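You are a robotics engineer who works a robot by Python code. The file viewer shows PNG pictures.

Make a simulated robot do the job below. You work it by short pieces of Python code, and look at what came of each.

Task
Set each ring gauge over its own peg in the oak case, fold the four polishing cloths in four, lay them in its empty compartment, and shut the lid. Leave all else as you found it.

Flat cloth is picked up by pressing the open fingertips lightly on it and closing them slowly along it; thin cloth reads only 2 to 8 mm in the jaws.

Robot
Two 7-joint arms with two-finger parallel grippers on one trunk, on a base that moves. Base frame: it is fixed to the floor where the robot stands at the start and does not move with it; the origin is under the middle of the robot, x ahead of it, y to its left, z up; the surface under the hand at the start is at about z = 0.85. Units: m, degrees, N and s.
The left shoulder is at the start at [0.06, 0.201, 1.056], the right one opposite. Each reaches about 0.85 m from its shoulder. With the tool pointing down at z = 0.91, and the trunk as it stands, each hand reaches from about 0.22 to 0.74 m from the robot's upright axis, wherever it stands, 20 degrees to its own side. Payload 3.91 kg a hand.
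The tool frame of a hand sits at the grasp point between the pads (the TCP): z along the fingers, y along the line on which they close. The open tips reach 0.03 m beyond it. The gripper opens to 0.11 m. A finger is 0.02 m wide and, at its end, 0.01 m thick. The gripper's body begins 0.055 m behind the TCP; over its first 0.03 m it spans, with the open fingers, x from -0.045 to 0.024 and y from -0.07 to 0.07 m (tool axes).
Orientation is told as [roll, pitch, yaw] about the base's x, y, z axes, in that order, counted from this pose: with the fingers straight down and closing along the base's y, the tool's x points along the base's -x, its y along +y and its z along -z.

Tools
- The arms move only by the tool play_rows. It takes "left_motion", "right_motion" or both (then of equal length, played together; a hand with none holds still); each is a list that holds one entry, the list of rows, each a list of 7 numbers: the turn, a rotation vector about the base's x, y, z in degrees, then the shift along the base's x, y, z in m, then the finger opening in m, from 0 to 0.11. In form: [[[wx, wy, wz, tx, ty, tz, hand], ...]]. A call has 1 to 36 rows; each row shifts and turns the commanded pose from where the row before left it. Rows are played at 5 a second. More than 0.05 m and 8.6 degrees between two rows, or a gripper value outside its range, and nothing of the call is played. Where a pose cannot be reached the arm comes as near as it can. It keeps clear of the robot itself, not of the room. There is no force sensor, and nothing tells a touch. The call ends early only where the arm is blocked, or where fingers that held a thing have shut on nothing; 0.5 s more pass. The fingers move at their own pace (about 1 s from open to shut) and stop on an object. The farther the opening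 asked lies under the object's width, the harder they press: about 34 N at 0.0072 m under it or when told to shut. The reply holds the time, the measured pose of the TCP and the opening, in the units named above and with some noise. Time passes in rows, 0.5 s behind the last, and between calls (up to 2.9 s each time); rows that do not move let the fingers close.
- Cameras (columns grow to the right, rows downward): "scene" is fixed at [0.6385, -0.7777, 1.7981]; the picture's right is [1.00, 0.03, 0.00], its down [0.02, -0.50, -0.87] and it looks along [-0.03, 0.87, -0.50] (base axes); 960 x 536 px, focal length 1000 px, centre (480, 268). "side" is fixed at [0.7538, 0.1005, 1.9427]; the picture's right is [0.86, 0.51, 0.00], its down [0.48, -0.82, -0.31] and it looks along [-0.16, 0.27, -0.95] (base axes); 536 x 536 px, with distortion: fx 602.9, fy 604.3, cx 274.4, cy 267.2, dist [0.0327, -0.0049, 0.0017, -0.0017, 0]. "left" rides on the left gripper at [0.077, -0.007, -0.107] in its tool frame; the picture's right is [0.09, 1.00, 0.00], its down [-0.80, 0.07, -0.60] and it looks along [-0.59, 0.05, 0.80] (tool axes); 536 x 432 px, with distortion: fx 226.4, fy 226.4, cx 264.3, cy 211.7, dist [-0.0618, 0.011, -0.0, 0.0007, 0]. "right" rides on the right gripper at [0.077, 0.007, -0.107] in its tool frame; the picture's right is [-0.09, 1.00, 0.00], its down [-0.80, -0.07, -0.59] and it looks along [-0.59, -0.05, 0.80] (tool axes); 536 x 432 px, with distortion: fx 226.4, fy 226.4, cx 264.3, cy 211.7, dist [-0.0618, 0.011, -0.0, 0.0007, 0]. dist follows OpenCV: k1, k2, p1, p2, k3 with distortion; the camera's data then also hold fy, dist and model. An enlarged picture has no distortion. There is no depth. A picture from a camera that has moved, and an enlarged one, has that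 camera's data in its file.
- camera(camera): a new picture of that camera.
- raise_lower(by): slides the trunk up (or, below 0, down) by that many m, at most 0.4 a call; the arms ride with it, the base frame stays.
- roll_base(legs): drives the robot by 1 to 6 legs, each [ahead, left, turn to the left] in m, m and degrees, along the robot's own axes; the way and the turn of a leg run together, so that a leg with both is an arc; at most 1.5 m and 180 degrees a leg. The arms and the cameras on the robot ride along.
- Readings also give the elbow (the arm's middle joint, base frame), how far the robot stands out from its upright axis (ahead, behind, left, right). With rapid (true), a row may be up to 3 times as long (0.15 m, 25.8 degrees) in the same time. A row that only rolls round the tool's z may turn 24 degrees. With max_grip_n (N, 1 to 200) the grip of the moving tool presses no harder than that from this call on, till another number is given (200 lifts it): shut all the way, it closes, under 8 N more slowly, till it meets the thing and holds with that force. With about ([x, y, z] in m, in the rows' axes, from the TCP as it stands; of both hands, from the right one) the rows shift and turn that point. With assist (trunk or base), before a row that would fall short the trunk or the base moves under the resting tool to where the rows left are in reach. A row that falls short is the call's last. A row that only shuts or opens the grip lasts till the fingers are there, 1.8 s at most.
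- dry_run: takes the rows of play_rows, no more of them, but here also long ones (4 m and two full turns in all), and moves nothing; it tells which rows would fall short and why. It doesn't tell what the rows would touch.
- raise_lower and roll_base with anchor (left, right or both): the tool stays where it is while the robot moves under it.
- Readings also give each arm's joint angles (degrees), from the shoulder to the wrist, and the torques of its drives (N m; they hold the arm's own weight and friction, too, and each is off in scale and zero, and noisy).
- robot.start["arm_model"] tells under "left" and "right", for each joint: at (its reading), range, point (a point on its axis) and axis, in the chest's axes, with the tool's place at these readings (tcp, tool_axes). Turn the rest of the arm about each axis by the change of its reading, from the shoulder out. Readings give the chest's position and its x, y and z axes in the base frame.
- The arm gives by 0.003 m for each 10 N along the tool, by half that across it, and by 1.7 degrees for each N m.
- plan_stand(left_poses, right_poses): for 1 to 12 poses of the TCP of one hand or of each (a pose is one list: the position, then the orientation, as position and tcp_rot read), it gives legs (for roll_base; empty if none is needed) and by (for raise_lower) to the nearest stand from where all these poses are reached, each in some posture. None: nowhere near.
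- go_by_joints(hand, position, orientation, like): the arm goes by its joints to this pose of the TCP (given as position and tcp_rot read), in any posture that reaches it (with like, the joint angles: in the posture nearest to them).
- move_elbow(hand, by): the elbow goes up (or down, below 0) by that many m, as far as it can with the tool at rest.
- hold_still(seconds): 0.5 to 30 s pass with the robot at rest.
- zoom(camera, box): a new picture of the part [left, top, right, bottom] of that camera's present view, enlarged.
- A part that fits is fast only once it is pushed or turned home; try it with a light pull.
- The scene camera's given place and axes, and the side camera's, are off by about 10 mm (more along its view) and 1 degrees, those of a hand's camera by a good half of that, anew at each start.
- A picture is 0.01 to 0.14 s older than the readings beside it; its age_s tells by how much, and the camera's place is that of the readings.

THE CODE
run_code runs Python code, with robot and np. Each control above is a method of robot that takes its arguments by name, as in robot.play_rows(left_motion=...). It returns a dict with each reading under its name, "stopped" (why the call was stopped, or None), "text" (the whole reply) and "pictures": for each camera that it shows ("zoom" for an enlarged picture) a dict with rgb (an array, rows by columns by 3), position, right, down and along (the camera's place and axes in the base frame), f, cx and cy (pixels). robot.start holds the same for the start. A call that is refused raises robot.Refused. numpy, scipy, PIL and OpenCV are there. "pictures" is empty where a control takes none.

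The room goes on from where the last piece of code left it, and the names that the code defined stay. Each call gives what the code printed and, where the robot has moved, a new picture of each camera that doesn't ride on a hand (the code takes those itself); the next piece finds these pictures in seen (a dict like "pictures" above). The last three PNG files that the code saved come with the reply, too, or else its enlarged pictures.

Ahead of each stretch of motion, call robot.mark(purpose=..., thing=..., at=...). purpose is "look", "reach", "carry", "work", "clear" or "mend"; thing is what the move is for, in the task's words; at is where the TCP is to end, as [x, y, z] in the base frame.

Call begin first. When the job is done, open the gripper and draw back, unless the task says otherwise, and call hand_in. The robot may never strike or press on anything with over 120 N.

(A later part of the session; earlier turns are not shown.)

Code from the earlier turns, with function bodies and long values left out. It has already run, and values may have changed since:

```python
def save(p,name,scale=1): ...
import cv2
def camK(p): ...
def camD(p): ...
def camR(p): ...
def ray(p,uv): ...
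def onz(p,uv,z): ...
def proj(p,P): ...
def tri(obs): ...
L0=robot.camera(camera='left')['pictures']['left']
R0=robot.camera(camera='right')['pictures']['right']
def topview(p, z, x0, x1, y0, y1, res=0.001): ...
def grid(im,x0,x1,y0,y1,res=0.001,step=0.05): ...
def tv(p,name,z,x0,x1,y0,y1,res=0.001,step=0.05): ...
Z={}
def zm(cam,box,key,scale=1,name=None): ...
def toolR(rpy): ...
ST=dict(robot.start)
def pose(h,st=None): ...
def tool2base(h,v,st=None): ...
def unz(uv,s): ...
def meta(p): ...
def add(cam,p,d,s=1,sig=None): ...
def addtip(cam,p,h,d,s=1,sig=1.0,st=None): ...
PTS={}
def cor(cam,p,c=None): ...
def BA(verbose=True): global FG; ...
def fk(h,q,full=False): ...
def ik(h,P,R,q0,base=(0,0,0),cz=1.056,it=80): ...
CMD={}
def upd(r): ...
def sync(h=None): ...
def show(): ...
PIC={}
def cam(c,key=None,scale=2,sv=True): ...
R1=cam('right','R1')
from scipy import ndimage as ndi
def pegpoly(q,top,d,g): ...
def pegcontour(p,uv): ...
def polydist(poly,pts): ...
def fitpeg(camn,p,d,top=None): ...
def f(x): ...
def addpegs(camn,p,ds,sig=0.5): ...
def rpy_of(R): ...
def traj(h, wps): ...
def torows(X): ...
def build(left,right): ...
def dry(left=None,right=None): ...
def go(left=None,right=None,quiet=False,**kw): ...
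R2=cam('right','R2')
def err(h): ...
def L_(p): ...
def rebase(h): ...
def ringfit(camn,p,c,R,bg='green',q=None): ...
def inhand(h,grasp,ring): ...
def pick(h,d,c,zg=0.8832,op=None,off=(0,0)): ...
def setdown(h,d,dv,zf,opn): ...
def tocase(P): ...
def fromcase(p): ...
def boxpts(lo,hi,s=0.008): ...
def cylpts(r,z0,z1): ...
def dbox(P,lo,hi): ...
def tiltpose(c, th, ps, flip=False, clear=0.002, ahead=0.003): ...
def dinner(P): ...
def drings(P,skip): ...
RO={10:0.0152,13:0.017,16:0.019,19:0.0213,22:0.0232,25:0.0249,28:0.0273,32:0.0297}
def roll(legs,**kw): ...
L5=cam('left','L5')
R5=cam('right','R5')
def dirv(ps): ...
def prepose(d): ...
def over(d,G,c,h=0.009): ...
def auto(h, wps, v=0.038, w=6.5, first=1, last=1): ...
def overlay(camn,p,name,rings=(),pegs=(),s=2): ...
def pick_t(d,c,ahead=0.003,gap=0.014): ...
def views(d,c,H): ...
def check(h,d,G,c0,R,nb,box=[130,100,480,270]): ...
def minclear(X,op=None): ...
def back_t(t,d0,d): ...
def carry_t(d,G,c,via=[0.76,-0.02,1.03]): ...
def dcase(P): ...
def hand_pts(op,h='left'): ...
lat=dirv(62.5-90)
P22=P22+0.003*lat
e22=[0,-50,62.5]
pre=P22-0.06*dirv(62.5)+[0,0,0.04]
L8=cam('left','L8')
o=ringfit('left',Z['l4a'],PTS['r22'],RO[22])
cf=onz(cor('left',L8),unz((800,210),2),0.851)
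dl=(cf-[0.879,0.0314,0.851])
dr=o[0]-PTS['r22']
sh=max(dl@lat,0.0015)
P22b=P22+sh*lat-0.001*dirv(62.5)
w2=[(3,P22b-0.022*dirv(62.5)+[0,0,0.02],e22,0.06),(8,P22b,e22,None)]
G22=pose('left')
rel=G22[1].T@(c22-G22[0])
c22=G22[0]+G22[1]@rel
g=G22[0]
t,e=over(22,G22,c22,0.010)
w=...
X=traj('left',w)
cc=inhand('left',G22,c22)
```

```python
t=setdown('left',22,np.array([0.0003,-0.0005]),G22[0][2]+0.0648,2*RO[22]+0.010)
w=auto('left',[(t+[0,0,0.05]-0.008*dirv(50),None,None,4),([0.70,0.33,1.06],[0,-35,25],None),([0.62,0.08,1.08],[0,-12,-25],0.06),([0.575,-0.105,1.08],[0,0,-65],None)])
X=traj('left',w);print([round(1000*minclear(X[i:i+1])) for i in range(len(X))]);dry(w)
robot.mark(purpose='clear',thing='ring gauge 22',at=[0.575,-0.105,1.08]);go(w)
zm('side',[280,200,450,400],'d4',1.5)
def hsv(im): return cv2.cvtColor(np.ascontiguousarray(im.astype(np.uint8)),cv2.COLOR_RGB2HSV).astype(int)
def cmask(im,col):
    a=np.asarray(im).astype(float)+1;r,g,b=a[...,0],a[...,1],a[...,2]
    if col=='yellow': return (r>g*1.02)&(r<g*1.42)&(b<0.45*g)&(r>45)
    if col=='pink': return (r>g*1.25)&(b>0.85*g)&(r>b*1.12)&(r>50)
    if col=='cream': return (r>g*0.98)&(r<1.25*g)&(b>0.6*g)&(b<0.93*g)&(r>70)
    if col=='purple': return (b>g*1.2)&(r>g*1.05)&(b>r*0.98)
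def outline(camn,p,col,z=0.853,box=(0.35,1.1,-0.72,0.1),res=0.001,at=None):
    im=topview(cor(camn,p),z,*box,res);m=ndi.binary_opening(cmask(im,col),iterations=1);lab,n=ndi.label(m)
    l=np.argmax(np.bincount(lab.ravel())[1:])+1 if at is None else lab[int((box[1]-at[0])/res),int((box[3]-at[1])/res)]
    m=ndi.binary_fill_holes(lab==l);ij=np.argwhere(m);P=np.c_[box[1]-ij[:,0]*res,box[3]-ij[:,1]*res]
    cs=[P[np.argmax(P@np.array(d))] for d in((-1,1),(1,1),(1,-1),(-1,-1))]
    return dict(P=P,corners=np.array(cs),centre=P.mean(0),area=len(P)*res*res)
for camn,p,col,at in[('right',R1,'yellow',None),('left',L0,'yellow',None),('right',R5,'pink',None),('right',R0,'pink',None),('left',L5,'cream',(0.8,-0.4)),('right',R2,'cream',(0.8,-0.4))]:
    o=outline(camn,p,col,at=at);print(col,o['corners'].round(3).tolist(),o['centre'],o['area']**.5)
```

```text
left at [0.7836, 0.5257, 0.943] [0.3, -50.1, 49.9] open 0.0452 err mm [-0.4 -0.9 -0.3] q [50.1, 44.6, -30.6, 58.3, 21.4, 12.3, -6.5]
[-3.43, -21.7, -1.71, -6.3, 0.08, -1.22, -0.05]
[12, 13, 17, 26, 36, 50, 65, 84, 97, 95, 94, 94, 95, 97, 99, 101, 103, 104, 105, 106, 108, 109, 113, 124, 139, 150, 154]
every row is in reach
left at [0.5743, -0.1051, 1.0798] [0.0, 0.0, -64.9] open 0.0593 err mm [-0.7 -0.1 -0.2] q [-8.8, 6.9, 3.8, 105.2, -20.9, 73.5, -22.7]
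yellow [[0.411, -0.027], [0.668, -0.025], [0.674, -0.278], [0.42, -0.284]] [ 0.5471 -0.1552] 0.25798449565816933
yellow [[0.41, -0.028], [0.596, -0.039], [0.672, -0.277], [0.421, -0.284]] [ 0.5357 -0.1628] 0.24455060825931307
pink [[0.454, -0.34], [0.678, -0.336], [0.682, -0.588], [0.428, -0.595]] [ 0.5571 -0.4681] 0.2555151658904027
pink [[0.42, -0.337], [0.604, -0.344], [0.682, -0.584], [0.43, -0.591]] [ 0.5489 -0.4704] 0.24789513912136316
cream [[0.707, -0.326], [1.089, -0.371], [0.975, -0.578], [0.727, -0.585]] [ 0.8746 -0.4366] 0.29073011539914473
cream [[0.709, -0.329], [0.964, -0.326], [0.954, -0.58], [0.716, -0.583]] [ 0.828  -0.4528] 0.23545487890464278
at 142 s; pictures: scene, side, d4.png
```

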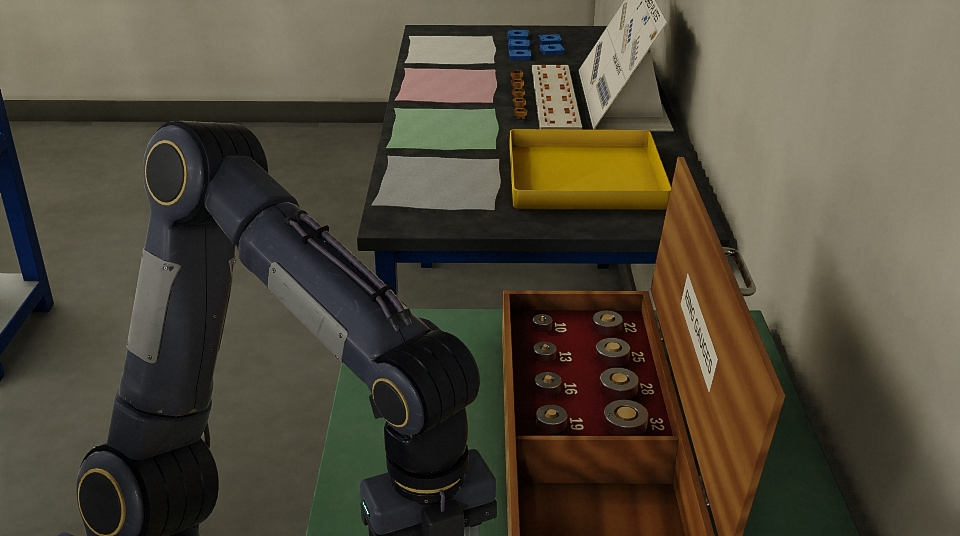

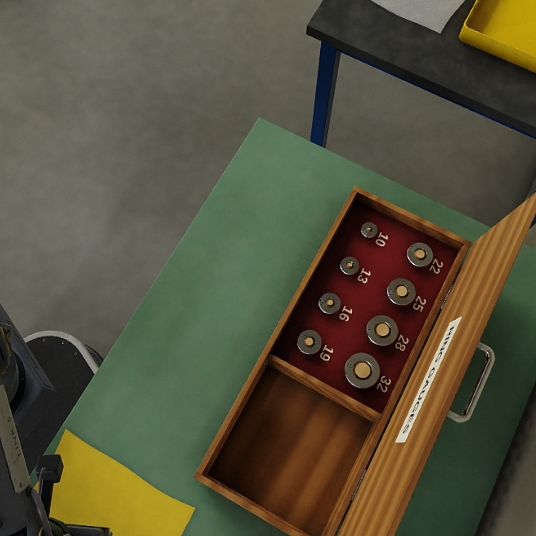

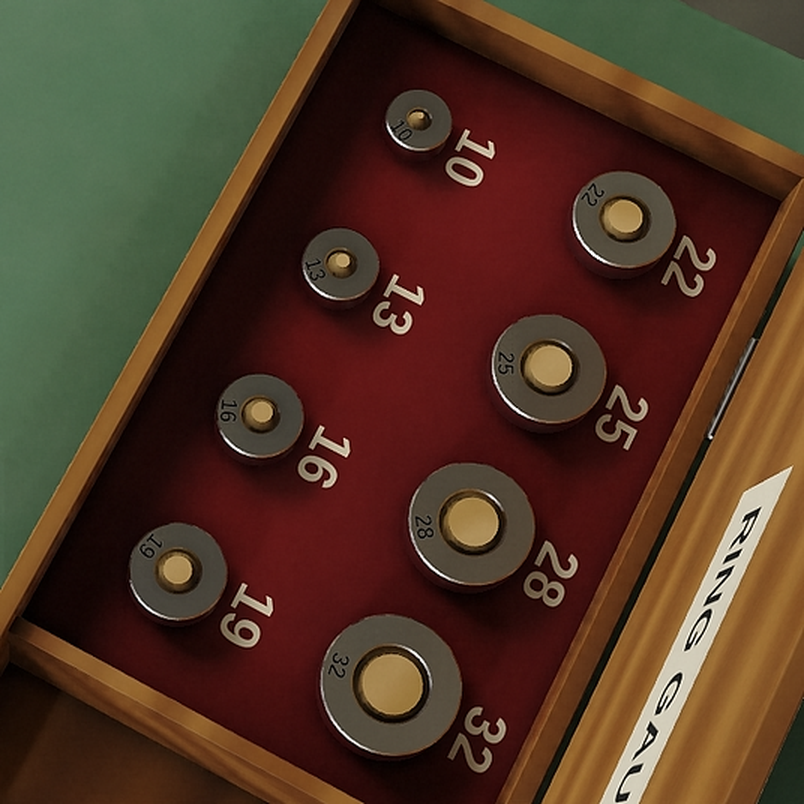

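```python
oy=outline('right',R1,'yellow')
def midx(o,y): 
    s=o['P'][np.abs(o['P'][:,1]-y)<0.004,0];return (s.min()+s.max())/2,s.max()-s.min()
def yspan(o,x):
    s=o['P'][np.abs(o['P'][:,0]-x)<0.004,1];return s.min(),s.max()
print([midx(oy,y) for y in(-0.04,-0.065,-0.155,-0.25,-0.27)],yspan(oy,0.547))
robot.mark(purpose='reach',thing='yellow polishing cloth',at=[0.55,-0.06,1.08])
roll([[0,0,24.2],[0.025,-0.103,0]])
```

```text
[(np.float64(0.5405), np.float64(0.261)), (np.float64(0.543), np.float64(0.256)), (np.float64(0.55), np.float64(0.262)), (np.float64(0.5475000000000001), np.float64(0.255)), (np.float64(0.5475000000000001), np.float64(0.259))] (np.float64(-0.28800000000000003), np.float64(-0.026999999999999996))
left [0.5457, -0.0337, 1.0796] [0.0, 0.1, -40.7] 0.0593 q [-8.7, 7.0, 3.8, 105.1, -21.0, 73.5, -22.8] tq [-3.05, -7.06, 1.91, -5.13, -0.02, 0.09, 0.01]
right [0.564, -0.5239, 1.2305] [0.1, -14.8, 1.6] 0.1098 q [-33.7, -5.2, -20.3, 87.4, -24.1, 86.9, 9.7] tq [-1.92, -0.73, 2.43, -6.06, 0.04, -0.28, -0.02]
base [0.1676, -0.2539, 1.4] chest [0.1683, -0.2545, 1.0564] t 144.9 stopped None
at 145 s; pictures: scene, side
```

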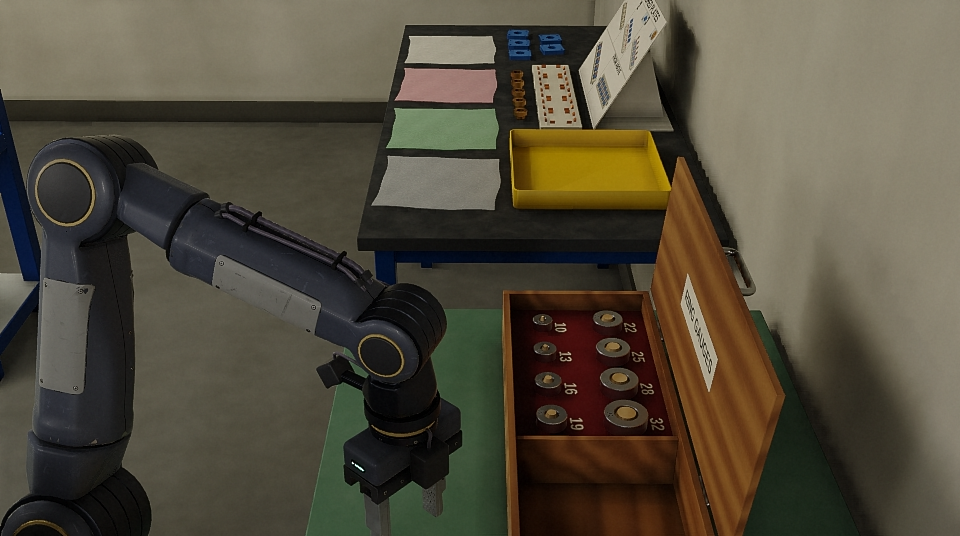

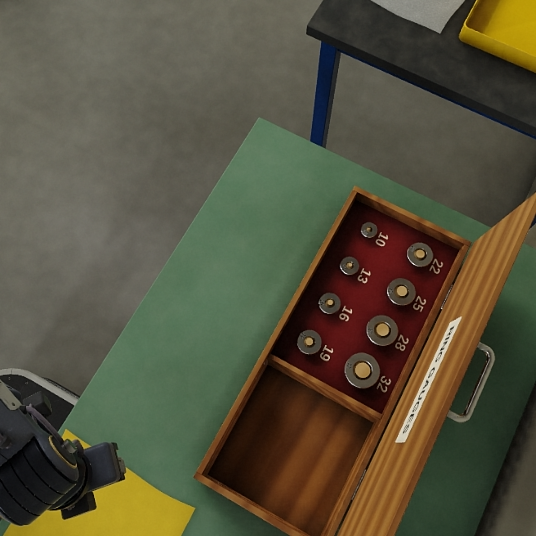

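```python
PL=np.array([0.543,-0.068,0.897]);PR=np.array([0.548,-0.246,0.897])
Rw=auto('right',[([0.55,-0.30,1.0],[0,-2,80],0.06),(PR,[0,0,91.5],None,4)])
n=Rw[-1][0]
Lw=[(n-5,[0.543,-0.06,0.96],[0,0,-85],0.06),(n,PL,[0,0,-88.5],None)]
dry(Lw,Rw)
robot.mark(purpose='reach',thing='yellow polishing cloth',at=L_(PL));go(Lw,Rw);show()
cam('left');cam('right');
```

```text
every row is in reach
left at [0.5426, -0.0681, 0.8978] [0.2, -0.2, -88.4] open 0.0593 err mm [-0.4 -0.1  0.8] q [-4.4, 27.4, 3.3, 120.7, -34.7, 39.6, -54.1]
right at [0.5476, -0.2451, 0.8975] [0.1, 0.1, 91.7] open 0.0597 err mm [-0.4  0.9  0.5] q [-39.2, 42.9, -8.5, 108.7, -17.1, 40.9, -43.7]
left [0.5426, -0.0681, 0.8978] [0.2, -0.2, -88.4] 0.0593 q [-4.4, 27.4, 3.3, 120.7, -34.7, 39.6, -54.1] tq [-4.19, -9.7, 1.68, -3.06, -0.03, 0.06, 0.05]
right [0.5476, -0.2451, 0.8975] [0.1, 0.1, 91.7] 0.0597 q [-39.2, 42.9, -8.5, 108.7, -17.1, 40.9, -43.7] tq [-4.01, -12.7, 0.96, -3.95, -0.03, 0.03, 0.02]
base [0.1676, -0.2538, 1.4] chest [0.1688, -0.2533, 1.0566] t 149.5 stopped None
at 150 s; pictures: scene, side, left.png, right.png
```

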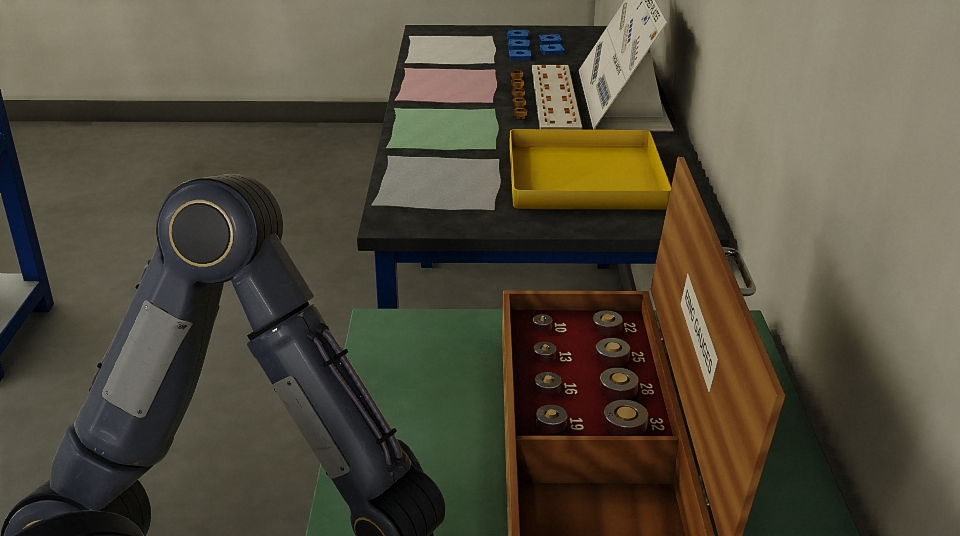

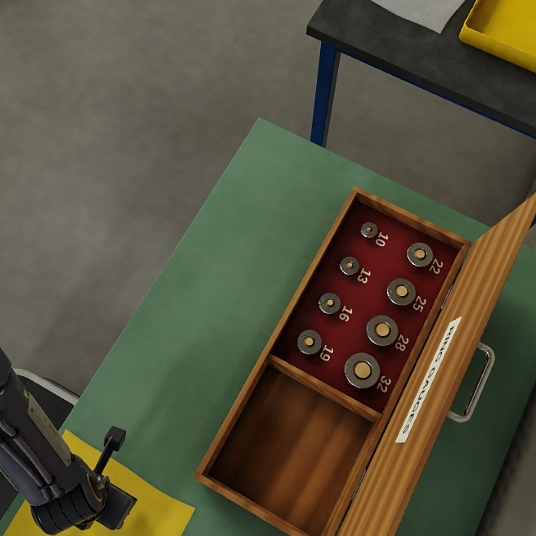

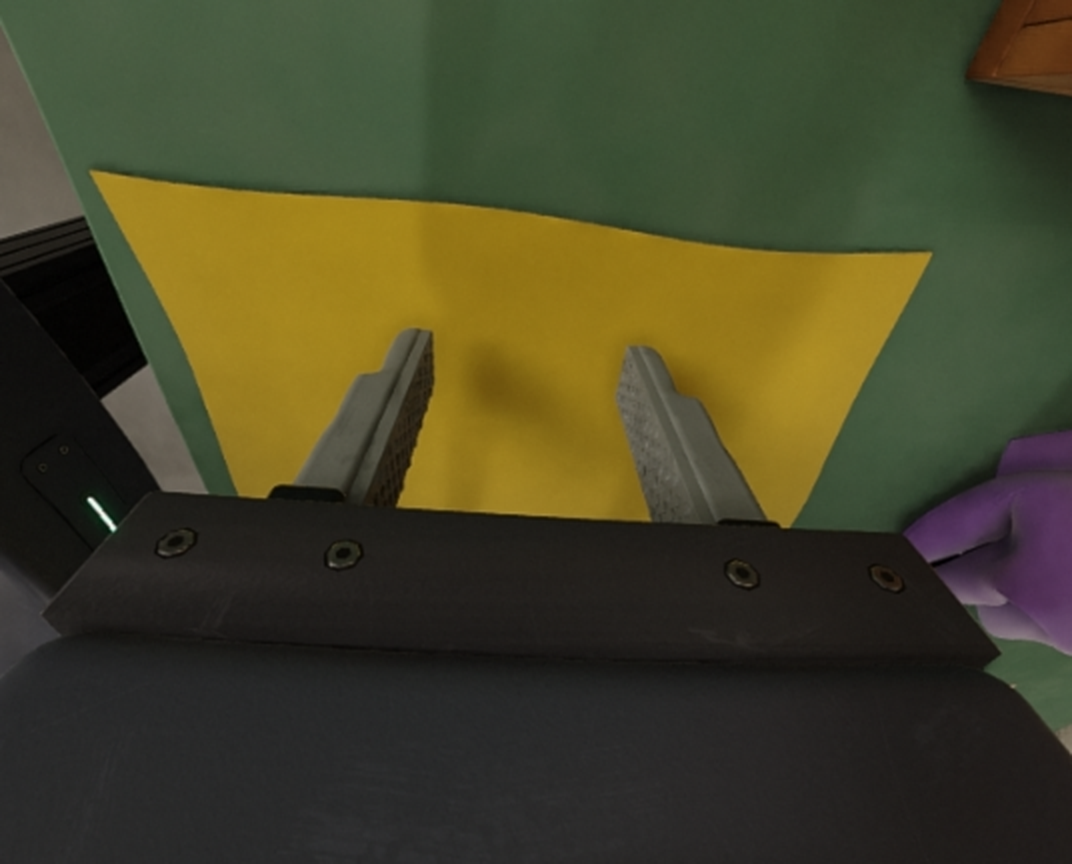

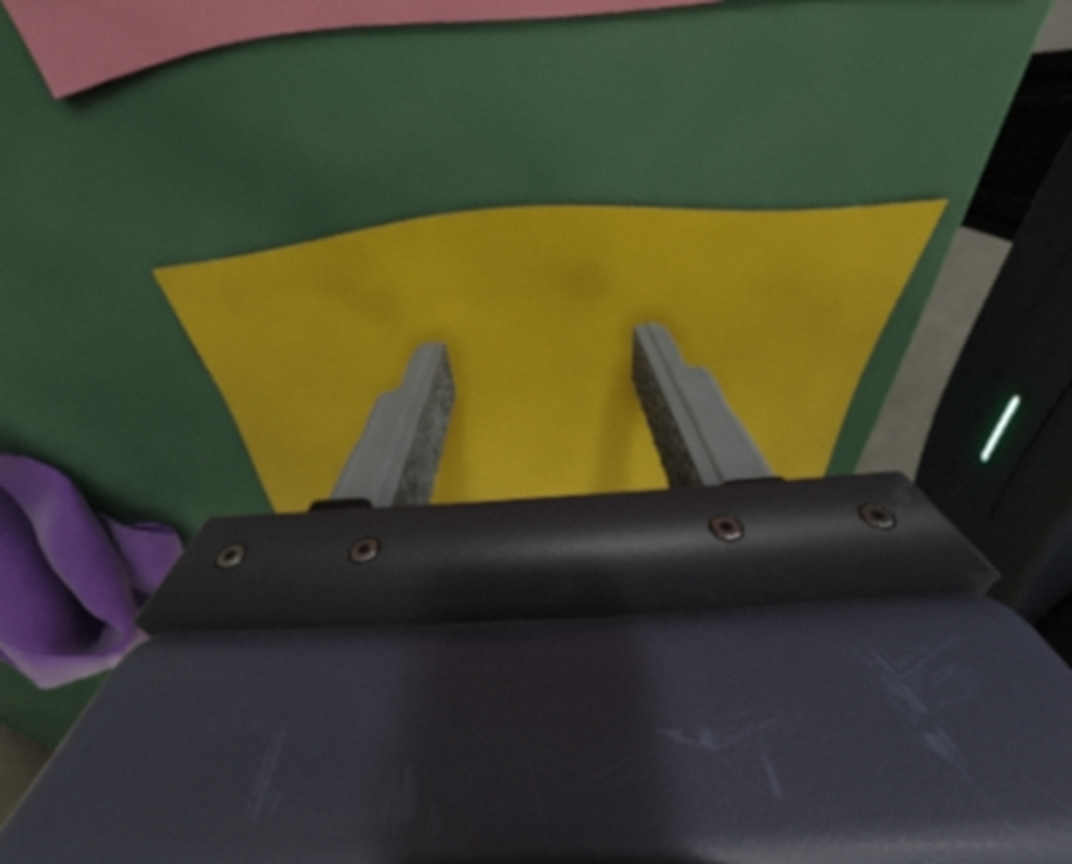

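```python
print(onz(cor('left',PIC['left']),unz([(89,170),(932,252)],2),0.853),onz(cor('right',PIC['right']),unz([(153,270),(948,199)],2),0.853))
rebase('left');rebase('right')
PL[2]=PR[2]=0.8797
robot.mark(purpose='reach',thing='yellow polishing cloth',at=L_(PL))
go([(4,PL,None,None)],[(4,PR,None,None)],max_grip_n=200);show()
```

```text
[[ 0.4078 -0.0234  0.853 ]
 [ 0.6695 -0.018   0.853 ]] [[ 0.6789 -0.2814  0.853 ]
 [ 0.4171 -0.2868  0.853 ]]
left at [0.5431, -0.068, 0.8815] [0.2, -0.2, -88.4] open 0.0593 err mm [ 0.1 -0.   1.8] q [-4.4, 30.1, 2.0, 121.0, -36.5, 36.7, -52.8]
right at [0.548, -0.2457, 0.8814] [0.0, 0.1, 91.7] open 0.0597 err mm [0.  0.3 1.7] q [-38.6, 45.2, -8.8, 109.0, -17.6, 38.3, -43.3]
left [0.5431, -0.068, 0.8815] [0.2, -0.2, -88.4] 0.0593 q [-4.4, 30.1, 2.0, 121.0, -36.5, 36.7, -52.8] tq [-3.08, -8.86, 0.92, -2.31, 0.02, 0.06, -0.08]
right [0.548, -0.2457, 0.8814] [0.0, 0.1, 91.7] 0.0597 q [-38.6, 45.2, -8.8, 109.0, -17.6, 38.3, -43.3] tq [-3.57, -10.42, 1.23, -2.73, 0.15, 0.01, -0.02]
base [0.1676, -0.2538, 1.4] chest [0.1684, -0.2535, 1.0569] t 150.6 stopped None
at 151 s; pictures: scene, side
```

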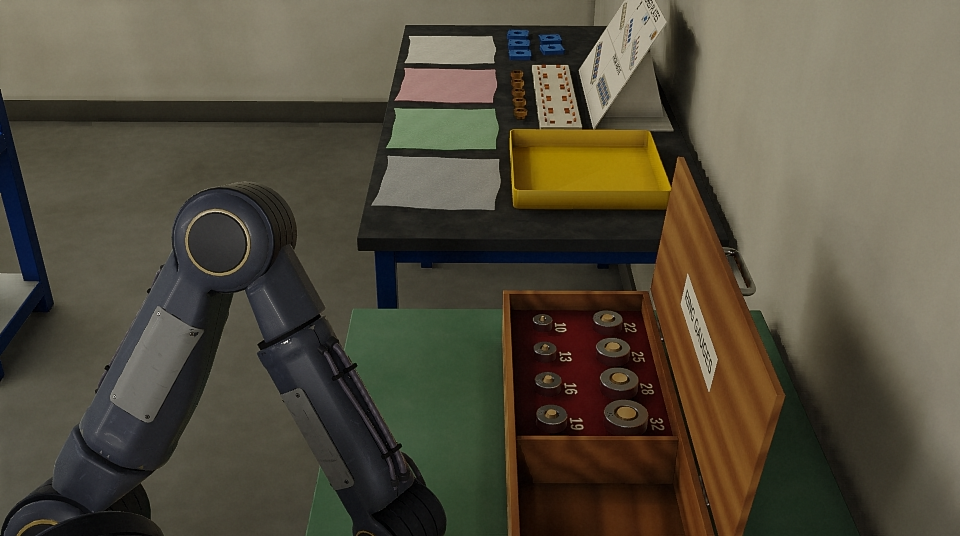

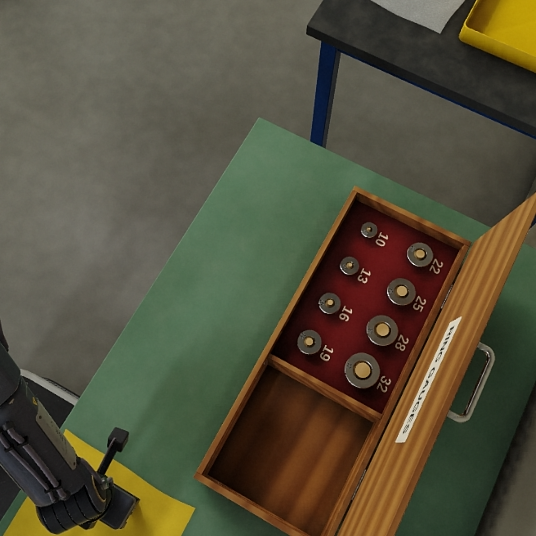

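```python
robot.mark(purpose='work',thing='yellow polishing cloth',at=L_(PL))
go([(10,None,None,0.0),(11,None,None,0.0)],[(10,None,None,0.0),(11,None,None,0.0)]);show()
cam('left');cam('right');
```

```text
left at [0.5435, -0.0689, 0.8815] [0.3, -0.1, -88.6] open 0.0023 err mm [ 0.5 -0.9  1.8] q [-4.6, 30.1, 2.1, 120.9, -36.6, 36.7, -52.7]
right at [0.5484, -0.245, 0.8815] [0.1, -0.1, 91.4] open 0.0023 err mm [0.4 1.  1.8] q [-38.5, 45.1, -8.7, 108.9, -17.4, 38.2, -43.2]
left [0.5435, -0.0689, 0.8815] [0.3, -0.1, -88.6] 0.0023 q [-4.6, 30.1, 2.1, 120.9, -36.6, 36.7, -52.7] tq [-3.18, -9.33, 0.54, -1.59, -0.11, 0.34, 0.01]
right [0.5484, -0.245, 0.8815] [0.1, -0.1, 91.4] 0.0023 q [-38.5, 45.1, -8.7, 108.9, -17.4, 38.2, -43.2] tq [-3.29, -10.98, 0.29, -2.54, -0.17, 0.21, -0.01]
base [0.1676, -0.2538, 1.4] chest [0.1685, -0.2534, 1.0566] t 155.3 stopped None
at 155 s; pictures: scene, side, left.png, right.png
```

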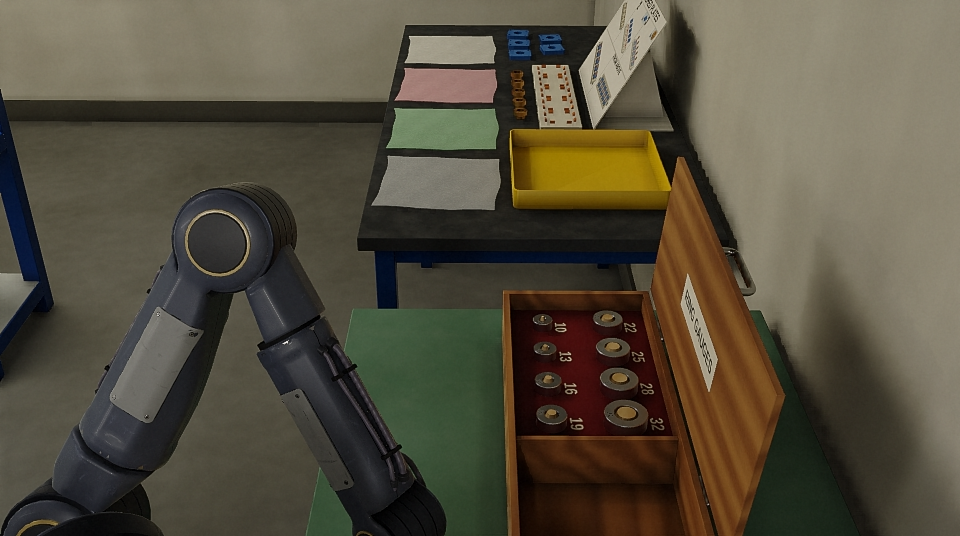

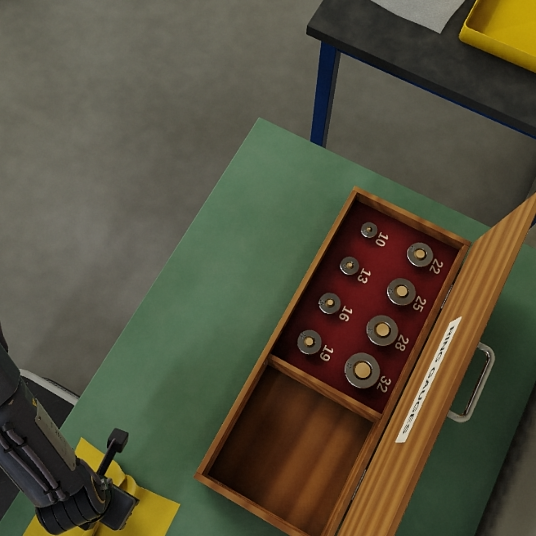

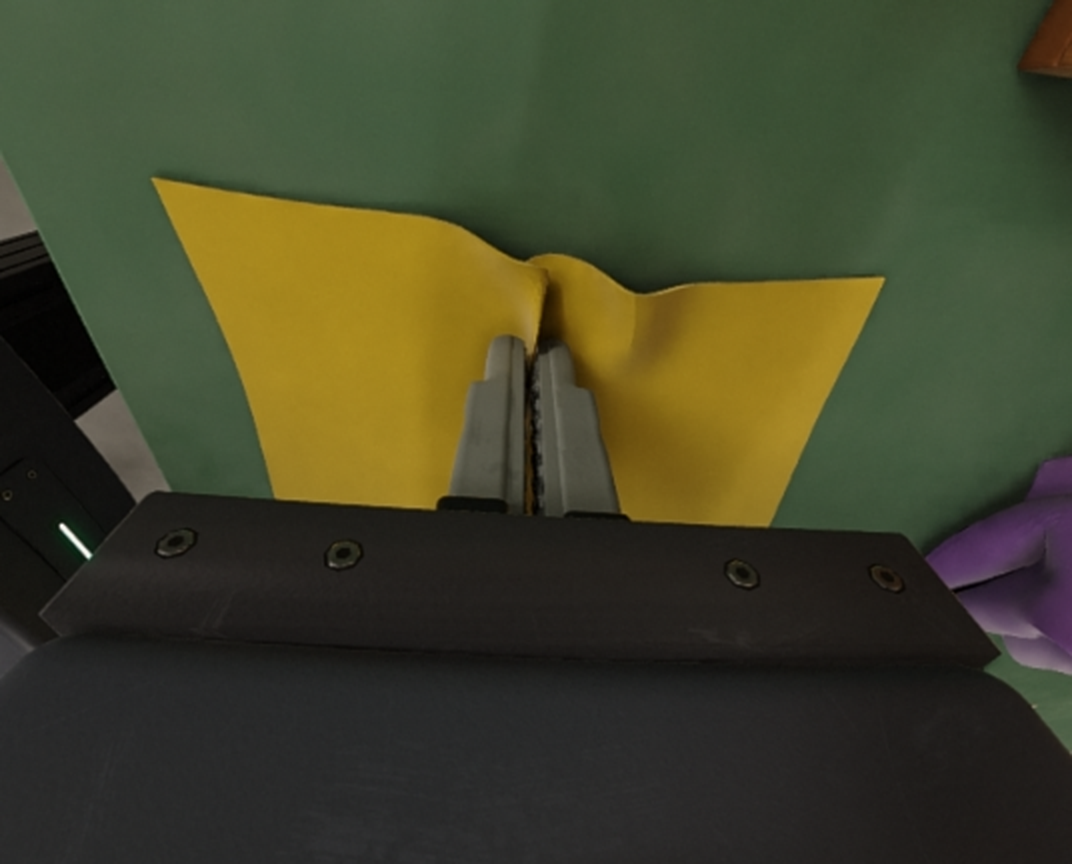

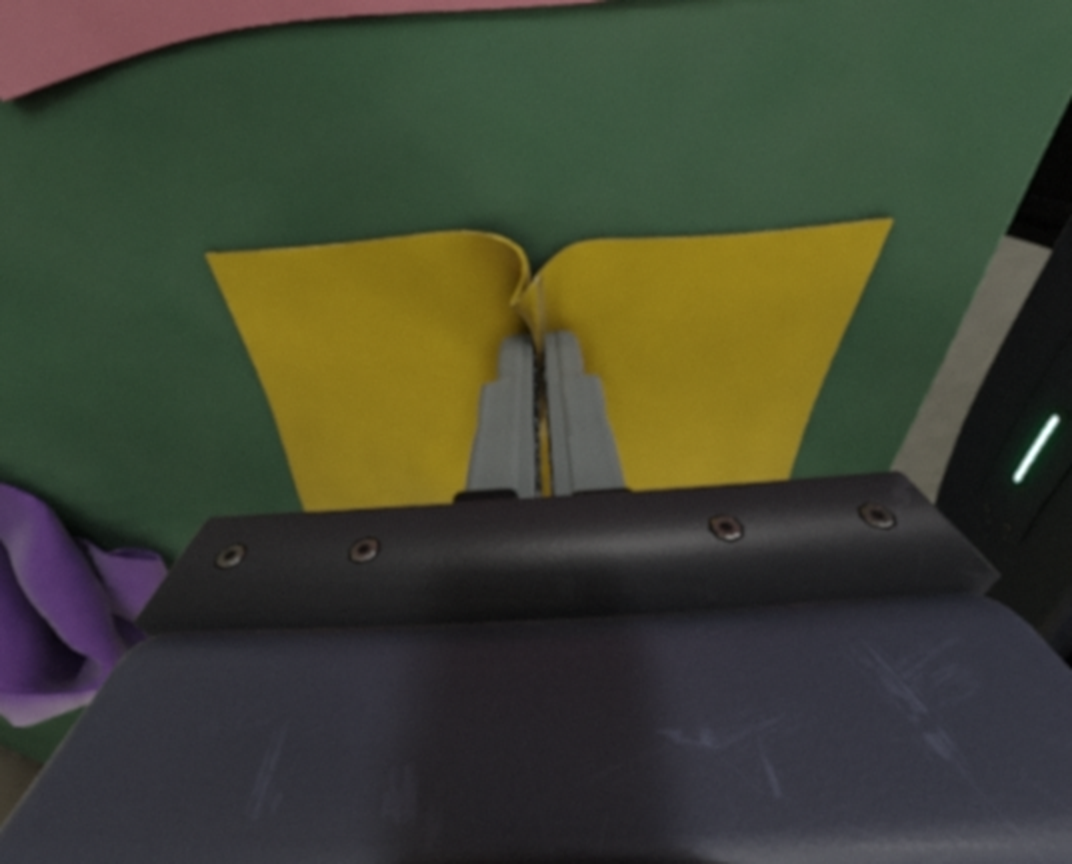

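```python
print(onz(cor('left',PIC['left']),unz([(151,177),(885,277)],2),0.853),onz(cor('right',PIC['right']),unz([(205,253),(893,219)],2),0.853))
PL=CMD['left'][0].copy();PR=CMD['right'][0].copy()
d1=np.array([0.0,0,0.07]);d2=np.array([0.08,0.002,0.135])
robot.mark(purpose='work',thing='yellow polishing cloth',at=L_(PL+d2))
go([(4,PL+d1+[0.01,0,0],None,None),(10,PL+d2,None,None)],[(4,PR+d1+[0.01,0,0],None,None),(10,PR+d2,None,None)])
cam('left');cam('right');
```

```text
[[ 0.4389 -0.0211  0.853 ]
 [ 0.6451 -0.0255  0.853 ]] [[ 0.6464 -0.2891  0.853 ]
 [ 0.446  -0.2846  0.853 ]]
left at [0.6229, -0.0662, 1.0147] [0.1, -0.1, -88.6] open 0.0023 err mm [-0.1 -0.2  0. ] q [-5.0, 24.6, 8.5, 97.0, -25.4, 65.4, -65.2]
right at [0.6279, -0.2433, 1.0144] [0.1, -0.2, 91.4] open 0.0023 err mm [-0.1  0.7 -0.3] q [-35.2, 38.8, -5.8, 86.2, -14.7, 66.1, -52.3]
at 159 s; pictures: scene, side, left.png, right.png
```

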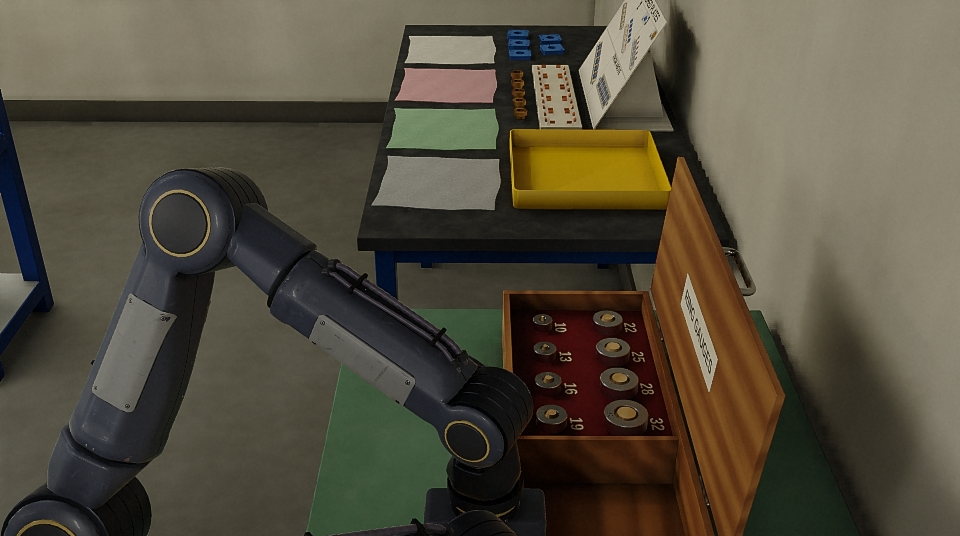

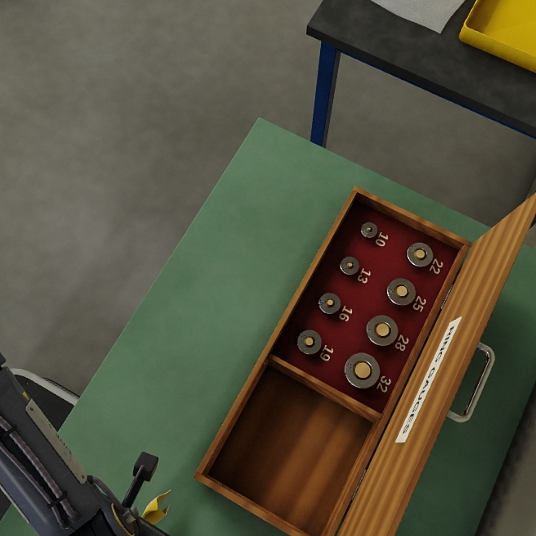

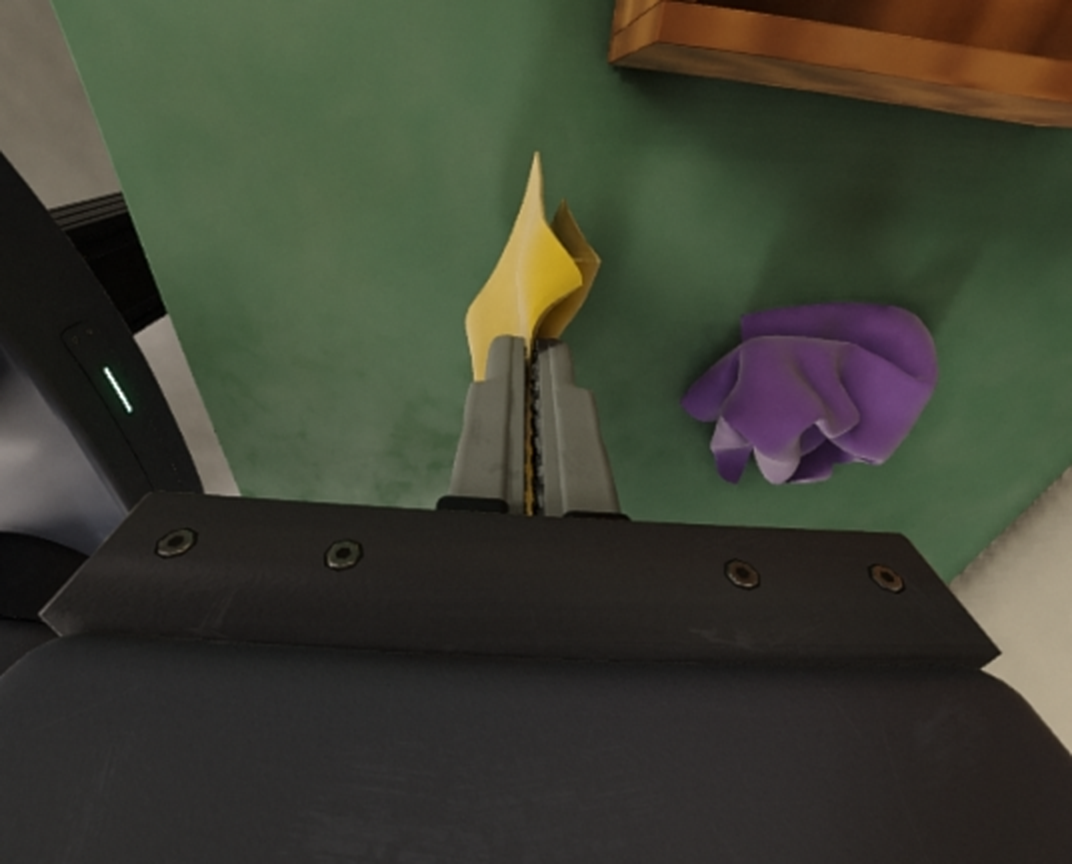

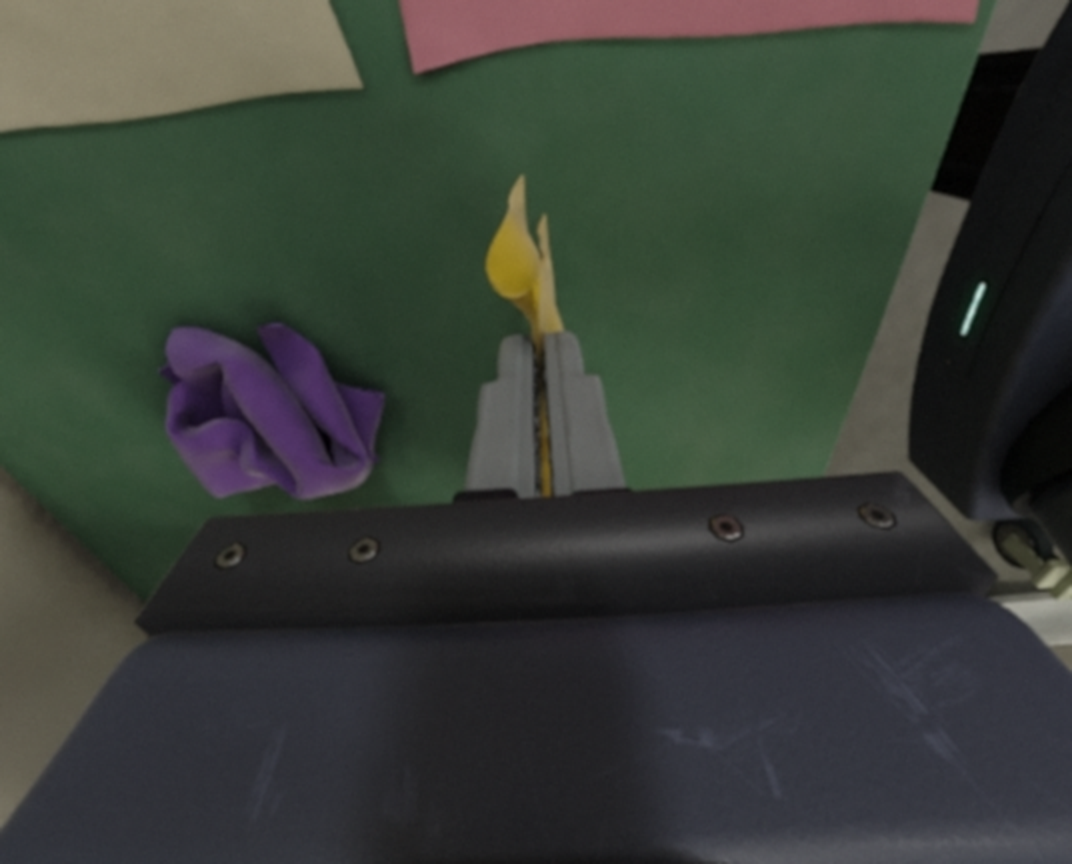

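```python
TIP=0.0288
def tcp_for(tip,e): return np.array(tip,float)-TIP*toolR(e)[:,2]
def tip_of(h,meas=False):
    P,R=pose(h) if meas else CMD[h][:2];return P+TIP*R[:,2]
def laywps(h,dirang,prof,sign):
    t0=tip_of(h);e0=rpy_of(CMD[h][1]);out=[]
    for n,s,z,tl in prof:
        e=[sign*tl,0,e0[2]];tp=t0+s*dirv(dirang);tp[2]=z
        out.append((n,tcp_for(tp,e),e,None))
    return out
prof=[(3,0.014,0.958,4),(7,0.062,0.915,10),(11,0.108,0.876,17),(14,0.130,0.864,20)]
Lw=laywps('left',181.5,prof,1);Rw=laywps('right',181.5,prof,-1);dry(Lw,Rw)
robot.mark(purpose='work',thing='yellow polishing cloth',at=L_(Lw[-1][1]));go(Lw,Rw)
cam('left');cam('right');
```

```text
every row is in reach
left at [0.4832, -0.0698, 0.8916] [20.0, -0.3, -88.6] open 0.0023 err mm [ 0.  -0.1  0.5] q [-22.8, 19.8, -14.1, 145.7, -97.7, 17.3, 12.0]
right at [0.488, -0.2472, 0.8912] [-20.0, -0.3, 91.6] open 0.0023 err mm [-0.2  0.5  0.1] q [-71.4, 43.1, -29.5, 130.1, -35.5, 14.1, -10.0]
at 162 s; pictures: scene, side, left.png, right.png
```

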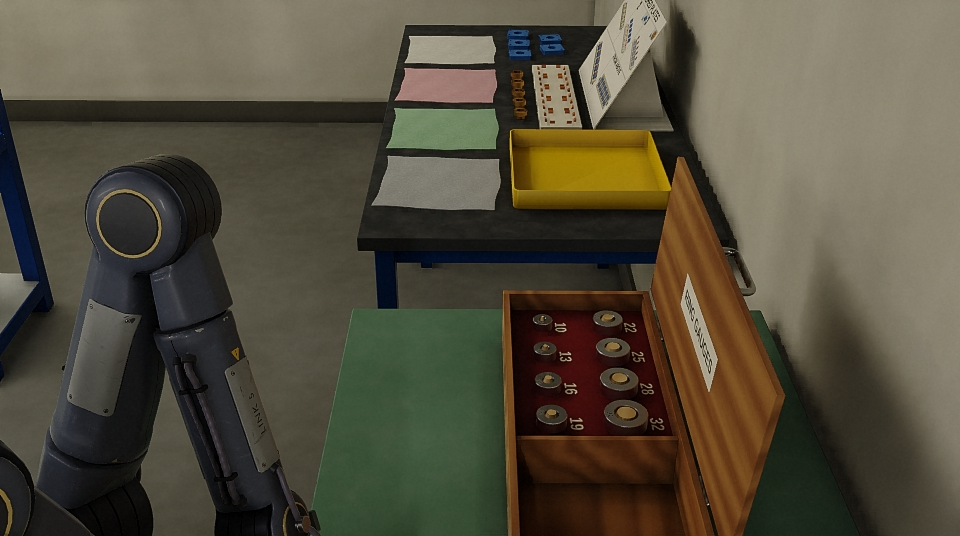

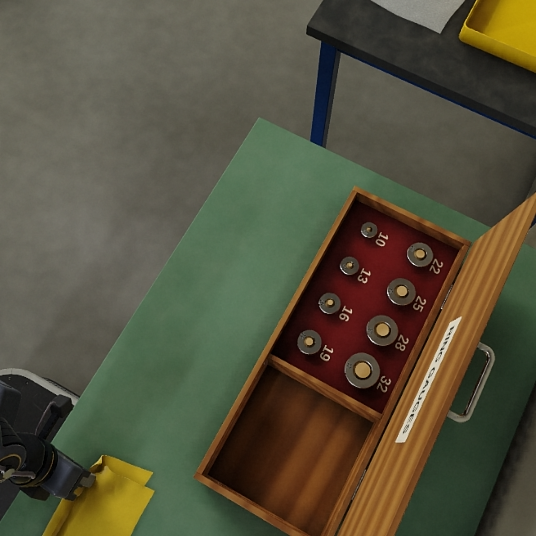

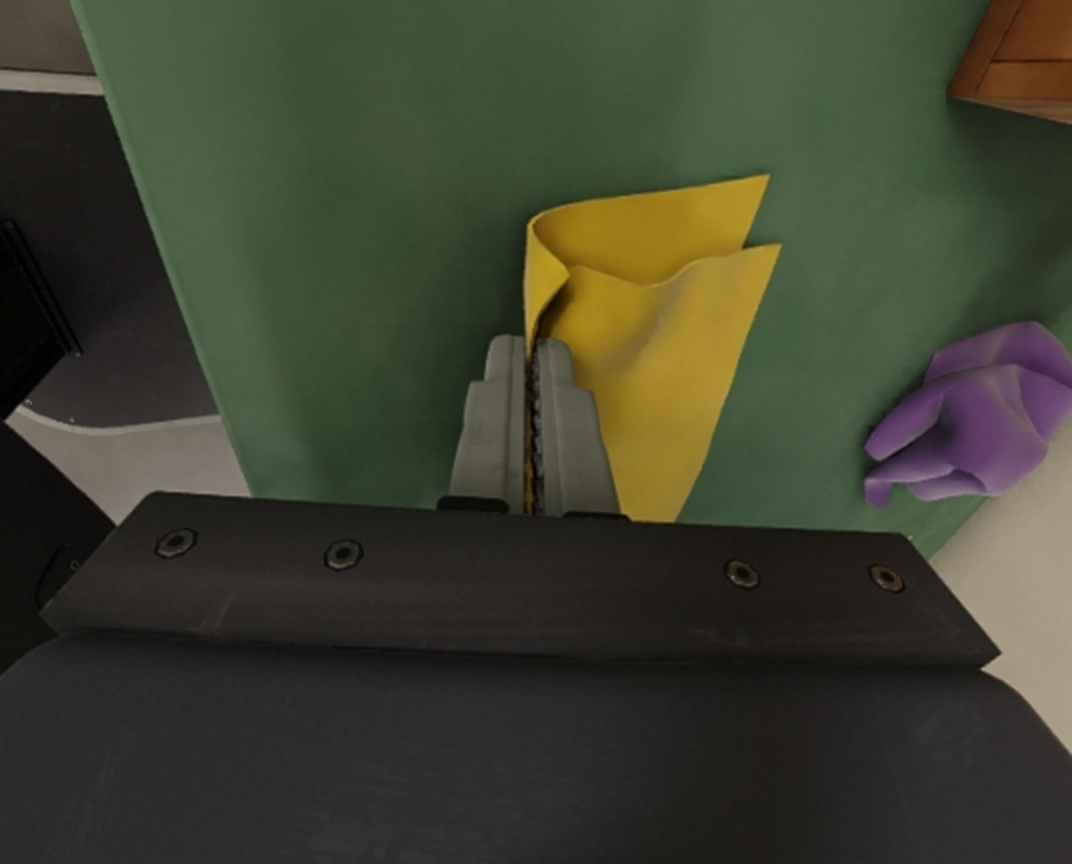

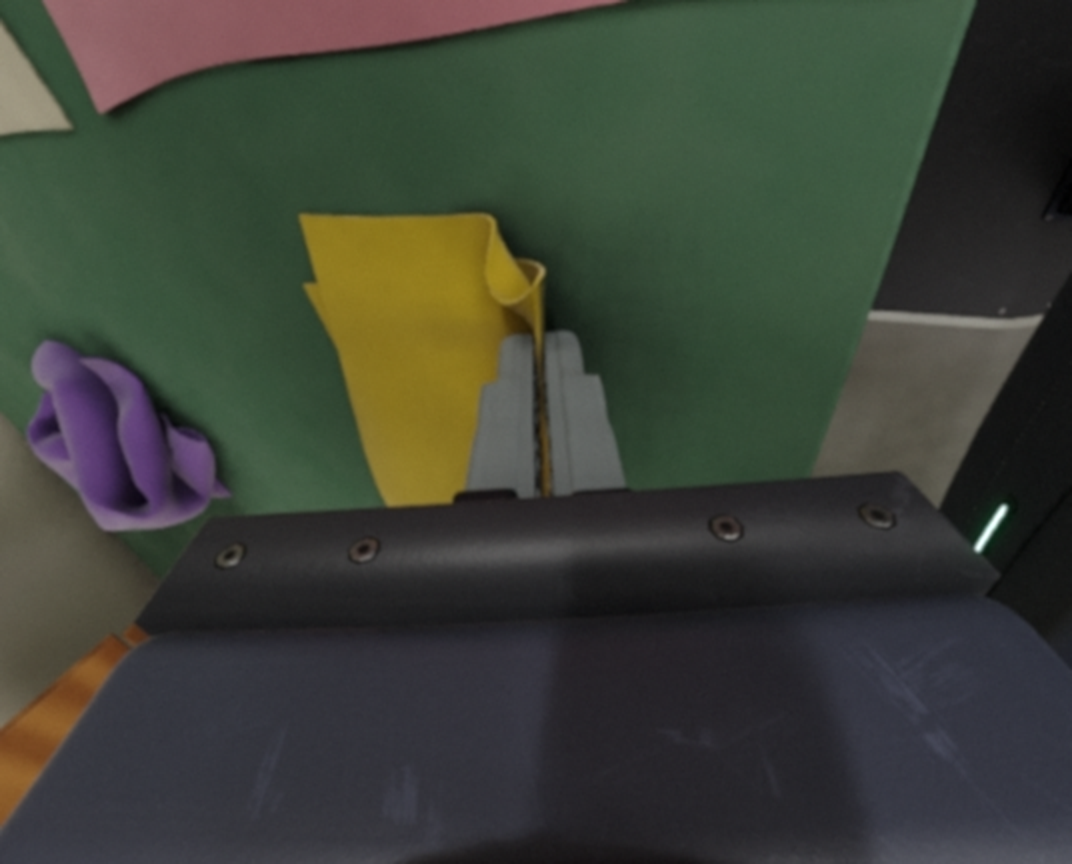

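```python
print(onz(cor('left',PIC['left']),unz([(770,174),(782,243)],2),0.854),onz(cor('right',PIC['right']),unz([(299,213),(303,284)],2),0.854))
tl=tip_of('left');tr=tip_of('right')
robot.mark(purpose='clear',thing='yellow polishing cloth',at=L_(tl+[0,0,0.08]))
eL=[20,0,-88.6];eR=[-20,0,91.5]
Lw=[(3,tcp_for(tl+[-0.004,0,0.008],eL),eL,0.06),(7,tcp_for(tl+[-0.004,0,0.07],[10,0,-85]),[10,0,-85],None),(21,[0.52,-0.13,1.01],[0,0,1.5],0.08)]
Rw=[(3,tcp_for(tr+[-0.004,0,0.008],eR),eR,0.06),(7,tcp_for(tr+[-0.004,-0.01,0.07],[-10,0,91.5]),[-10,0,91.5],None),(15,[0.53,-0.40,1.03],[0,0,91.5],None)]
dry(Lw,Rw);go(Lw,Rw)
cam('left');cam('right');tv(cor('left',PIC['left']),'a.png',0.856,0.38,0.72,-0.36,0.04,0.0005)
```

```text
[[ 0.5759 -0.0068  0.854 ]
 [ 0.5942 -0.029   0.854 ]] [[ 0.5934 -0.2916  0.854 ]
 [ 0.6041 -0.2642  0.854 ]]
Traceback (most recent call last):
  File "code54", line 8, in <module>
    dry(Lw,Rw);go(Lw,Rw)
    ~~~^^^^^^^
  File "code15", line 35, in dry
    X,rows=build(left,right)
           ~~~~~^^^^^^^^^^^^
  File "code15", line 32, in build
    assert ms<=0.05 and mr<=8.6,(h,ms,mr)
           ^^^^^^^^^^^^^^^^^^^^
AssertionError: ('left', np.float64(0.020044055360184557), np.float64(8.952231264803467))
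at 162 s; pictures: none, as the robot has not moved
```

```python
Lw[-1]=(23,)+Lw[-1][1:]
dry(Lw,Rw);go(Lw,Rw)
cam('left');cam('right');tv(cor('left',PIC['left']),'a.png',0.856,0.38,0.72,-0.36,0.04,0.0005)
```

```text
every row is in reach
left at [0.5198, -0.1302, 1.0107] [0.1, 0.0, 1.4] open 0.0806 err mm [-0.2 -0.2  0.7] q [-33.7, 15.6, -10.2, 115.8, -18.5, 58.5, 34.7]
right at [0.5303, -0.4013, 1.0295] [0.0, 0.0, 91.5] open 0.06 err mm [ 0.3 -1.3 -0.5] q [-35.5, 10.7, -18.3, 114.9, -17.9, 62.1, -63.2]
at 168 s; pictures: scene, side, left.png, right.png, a.png
```

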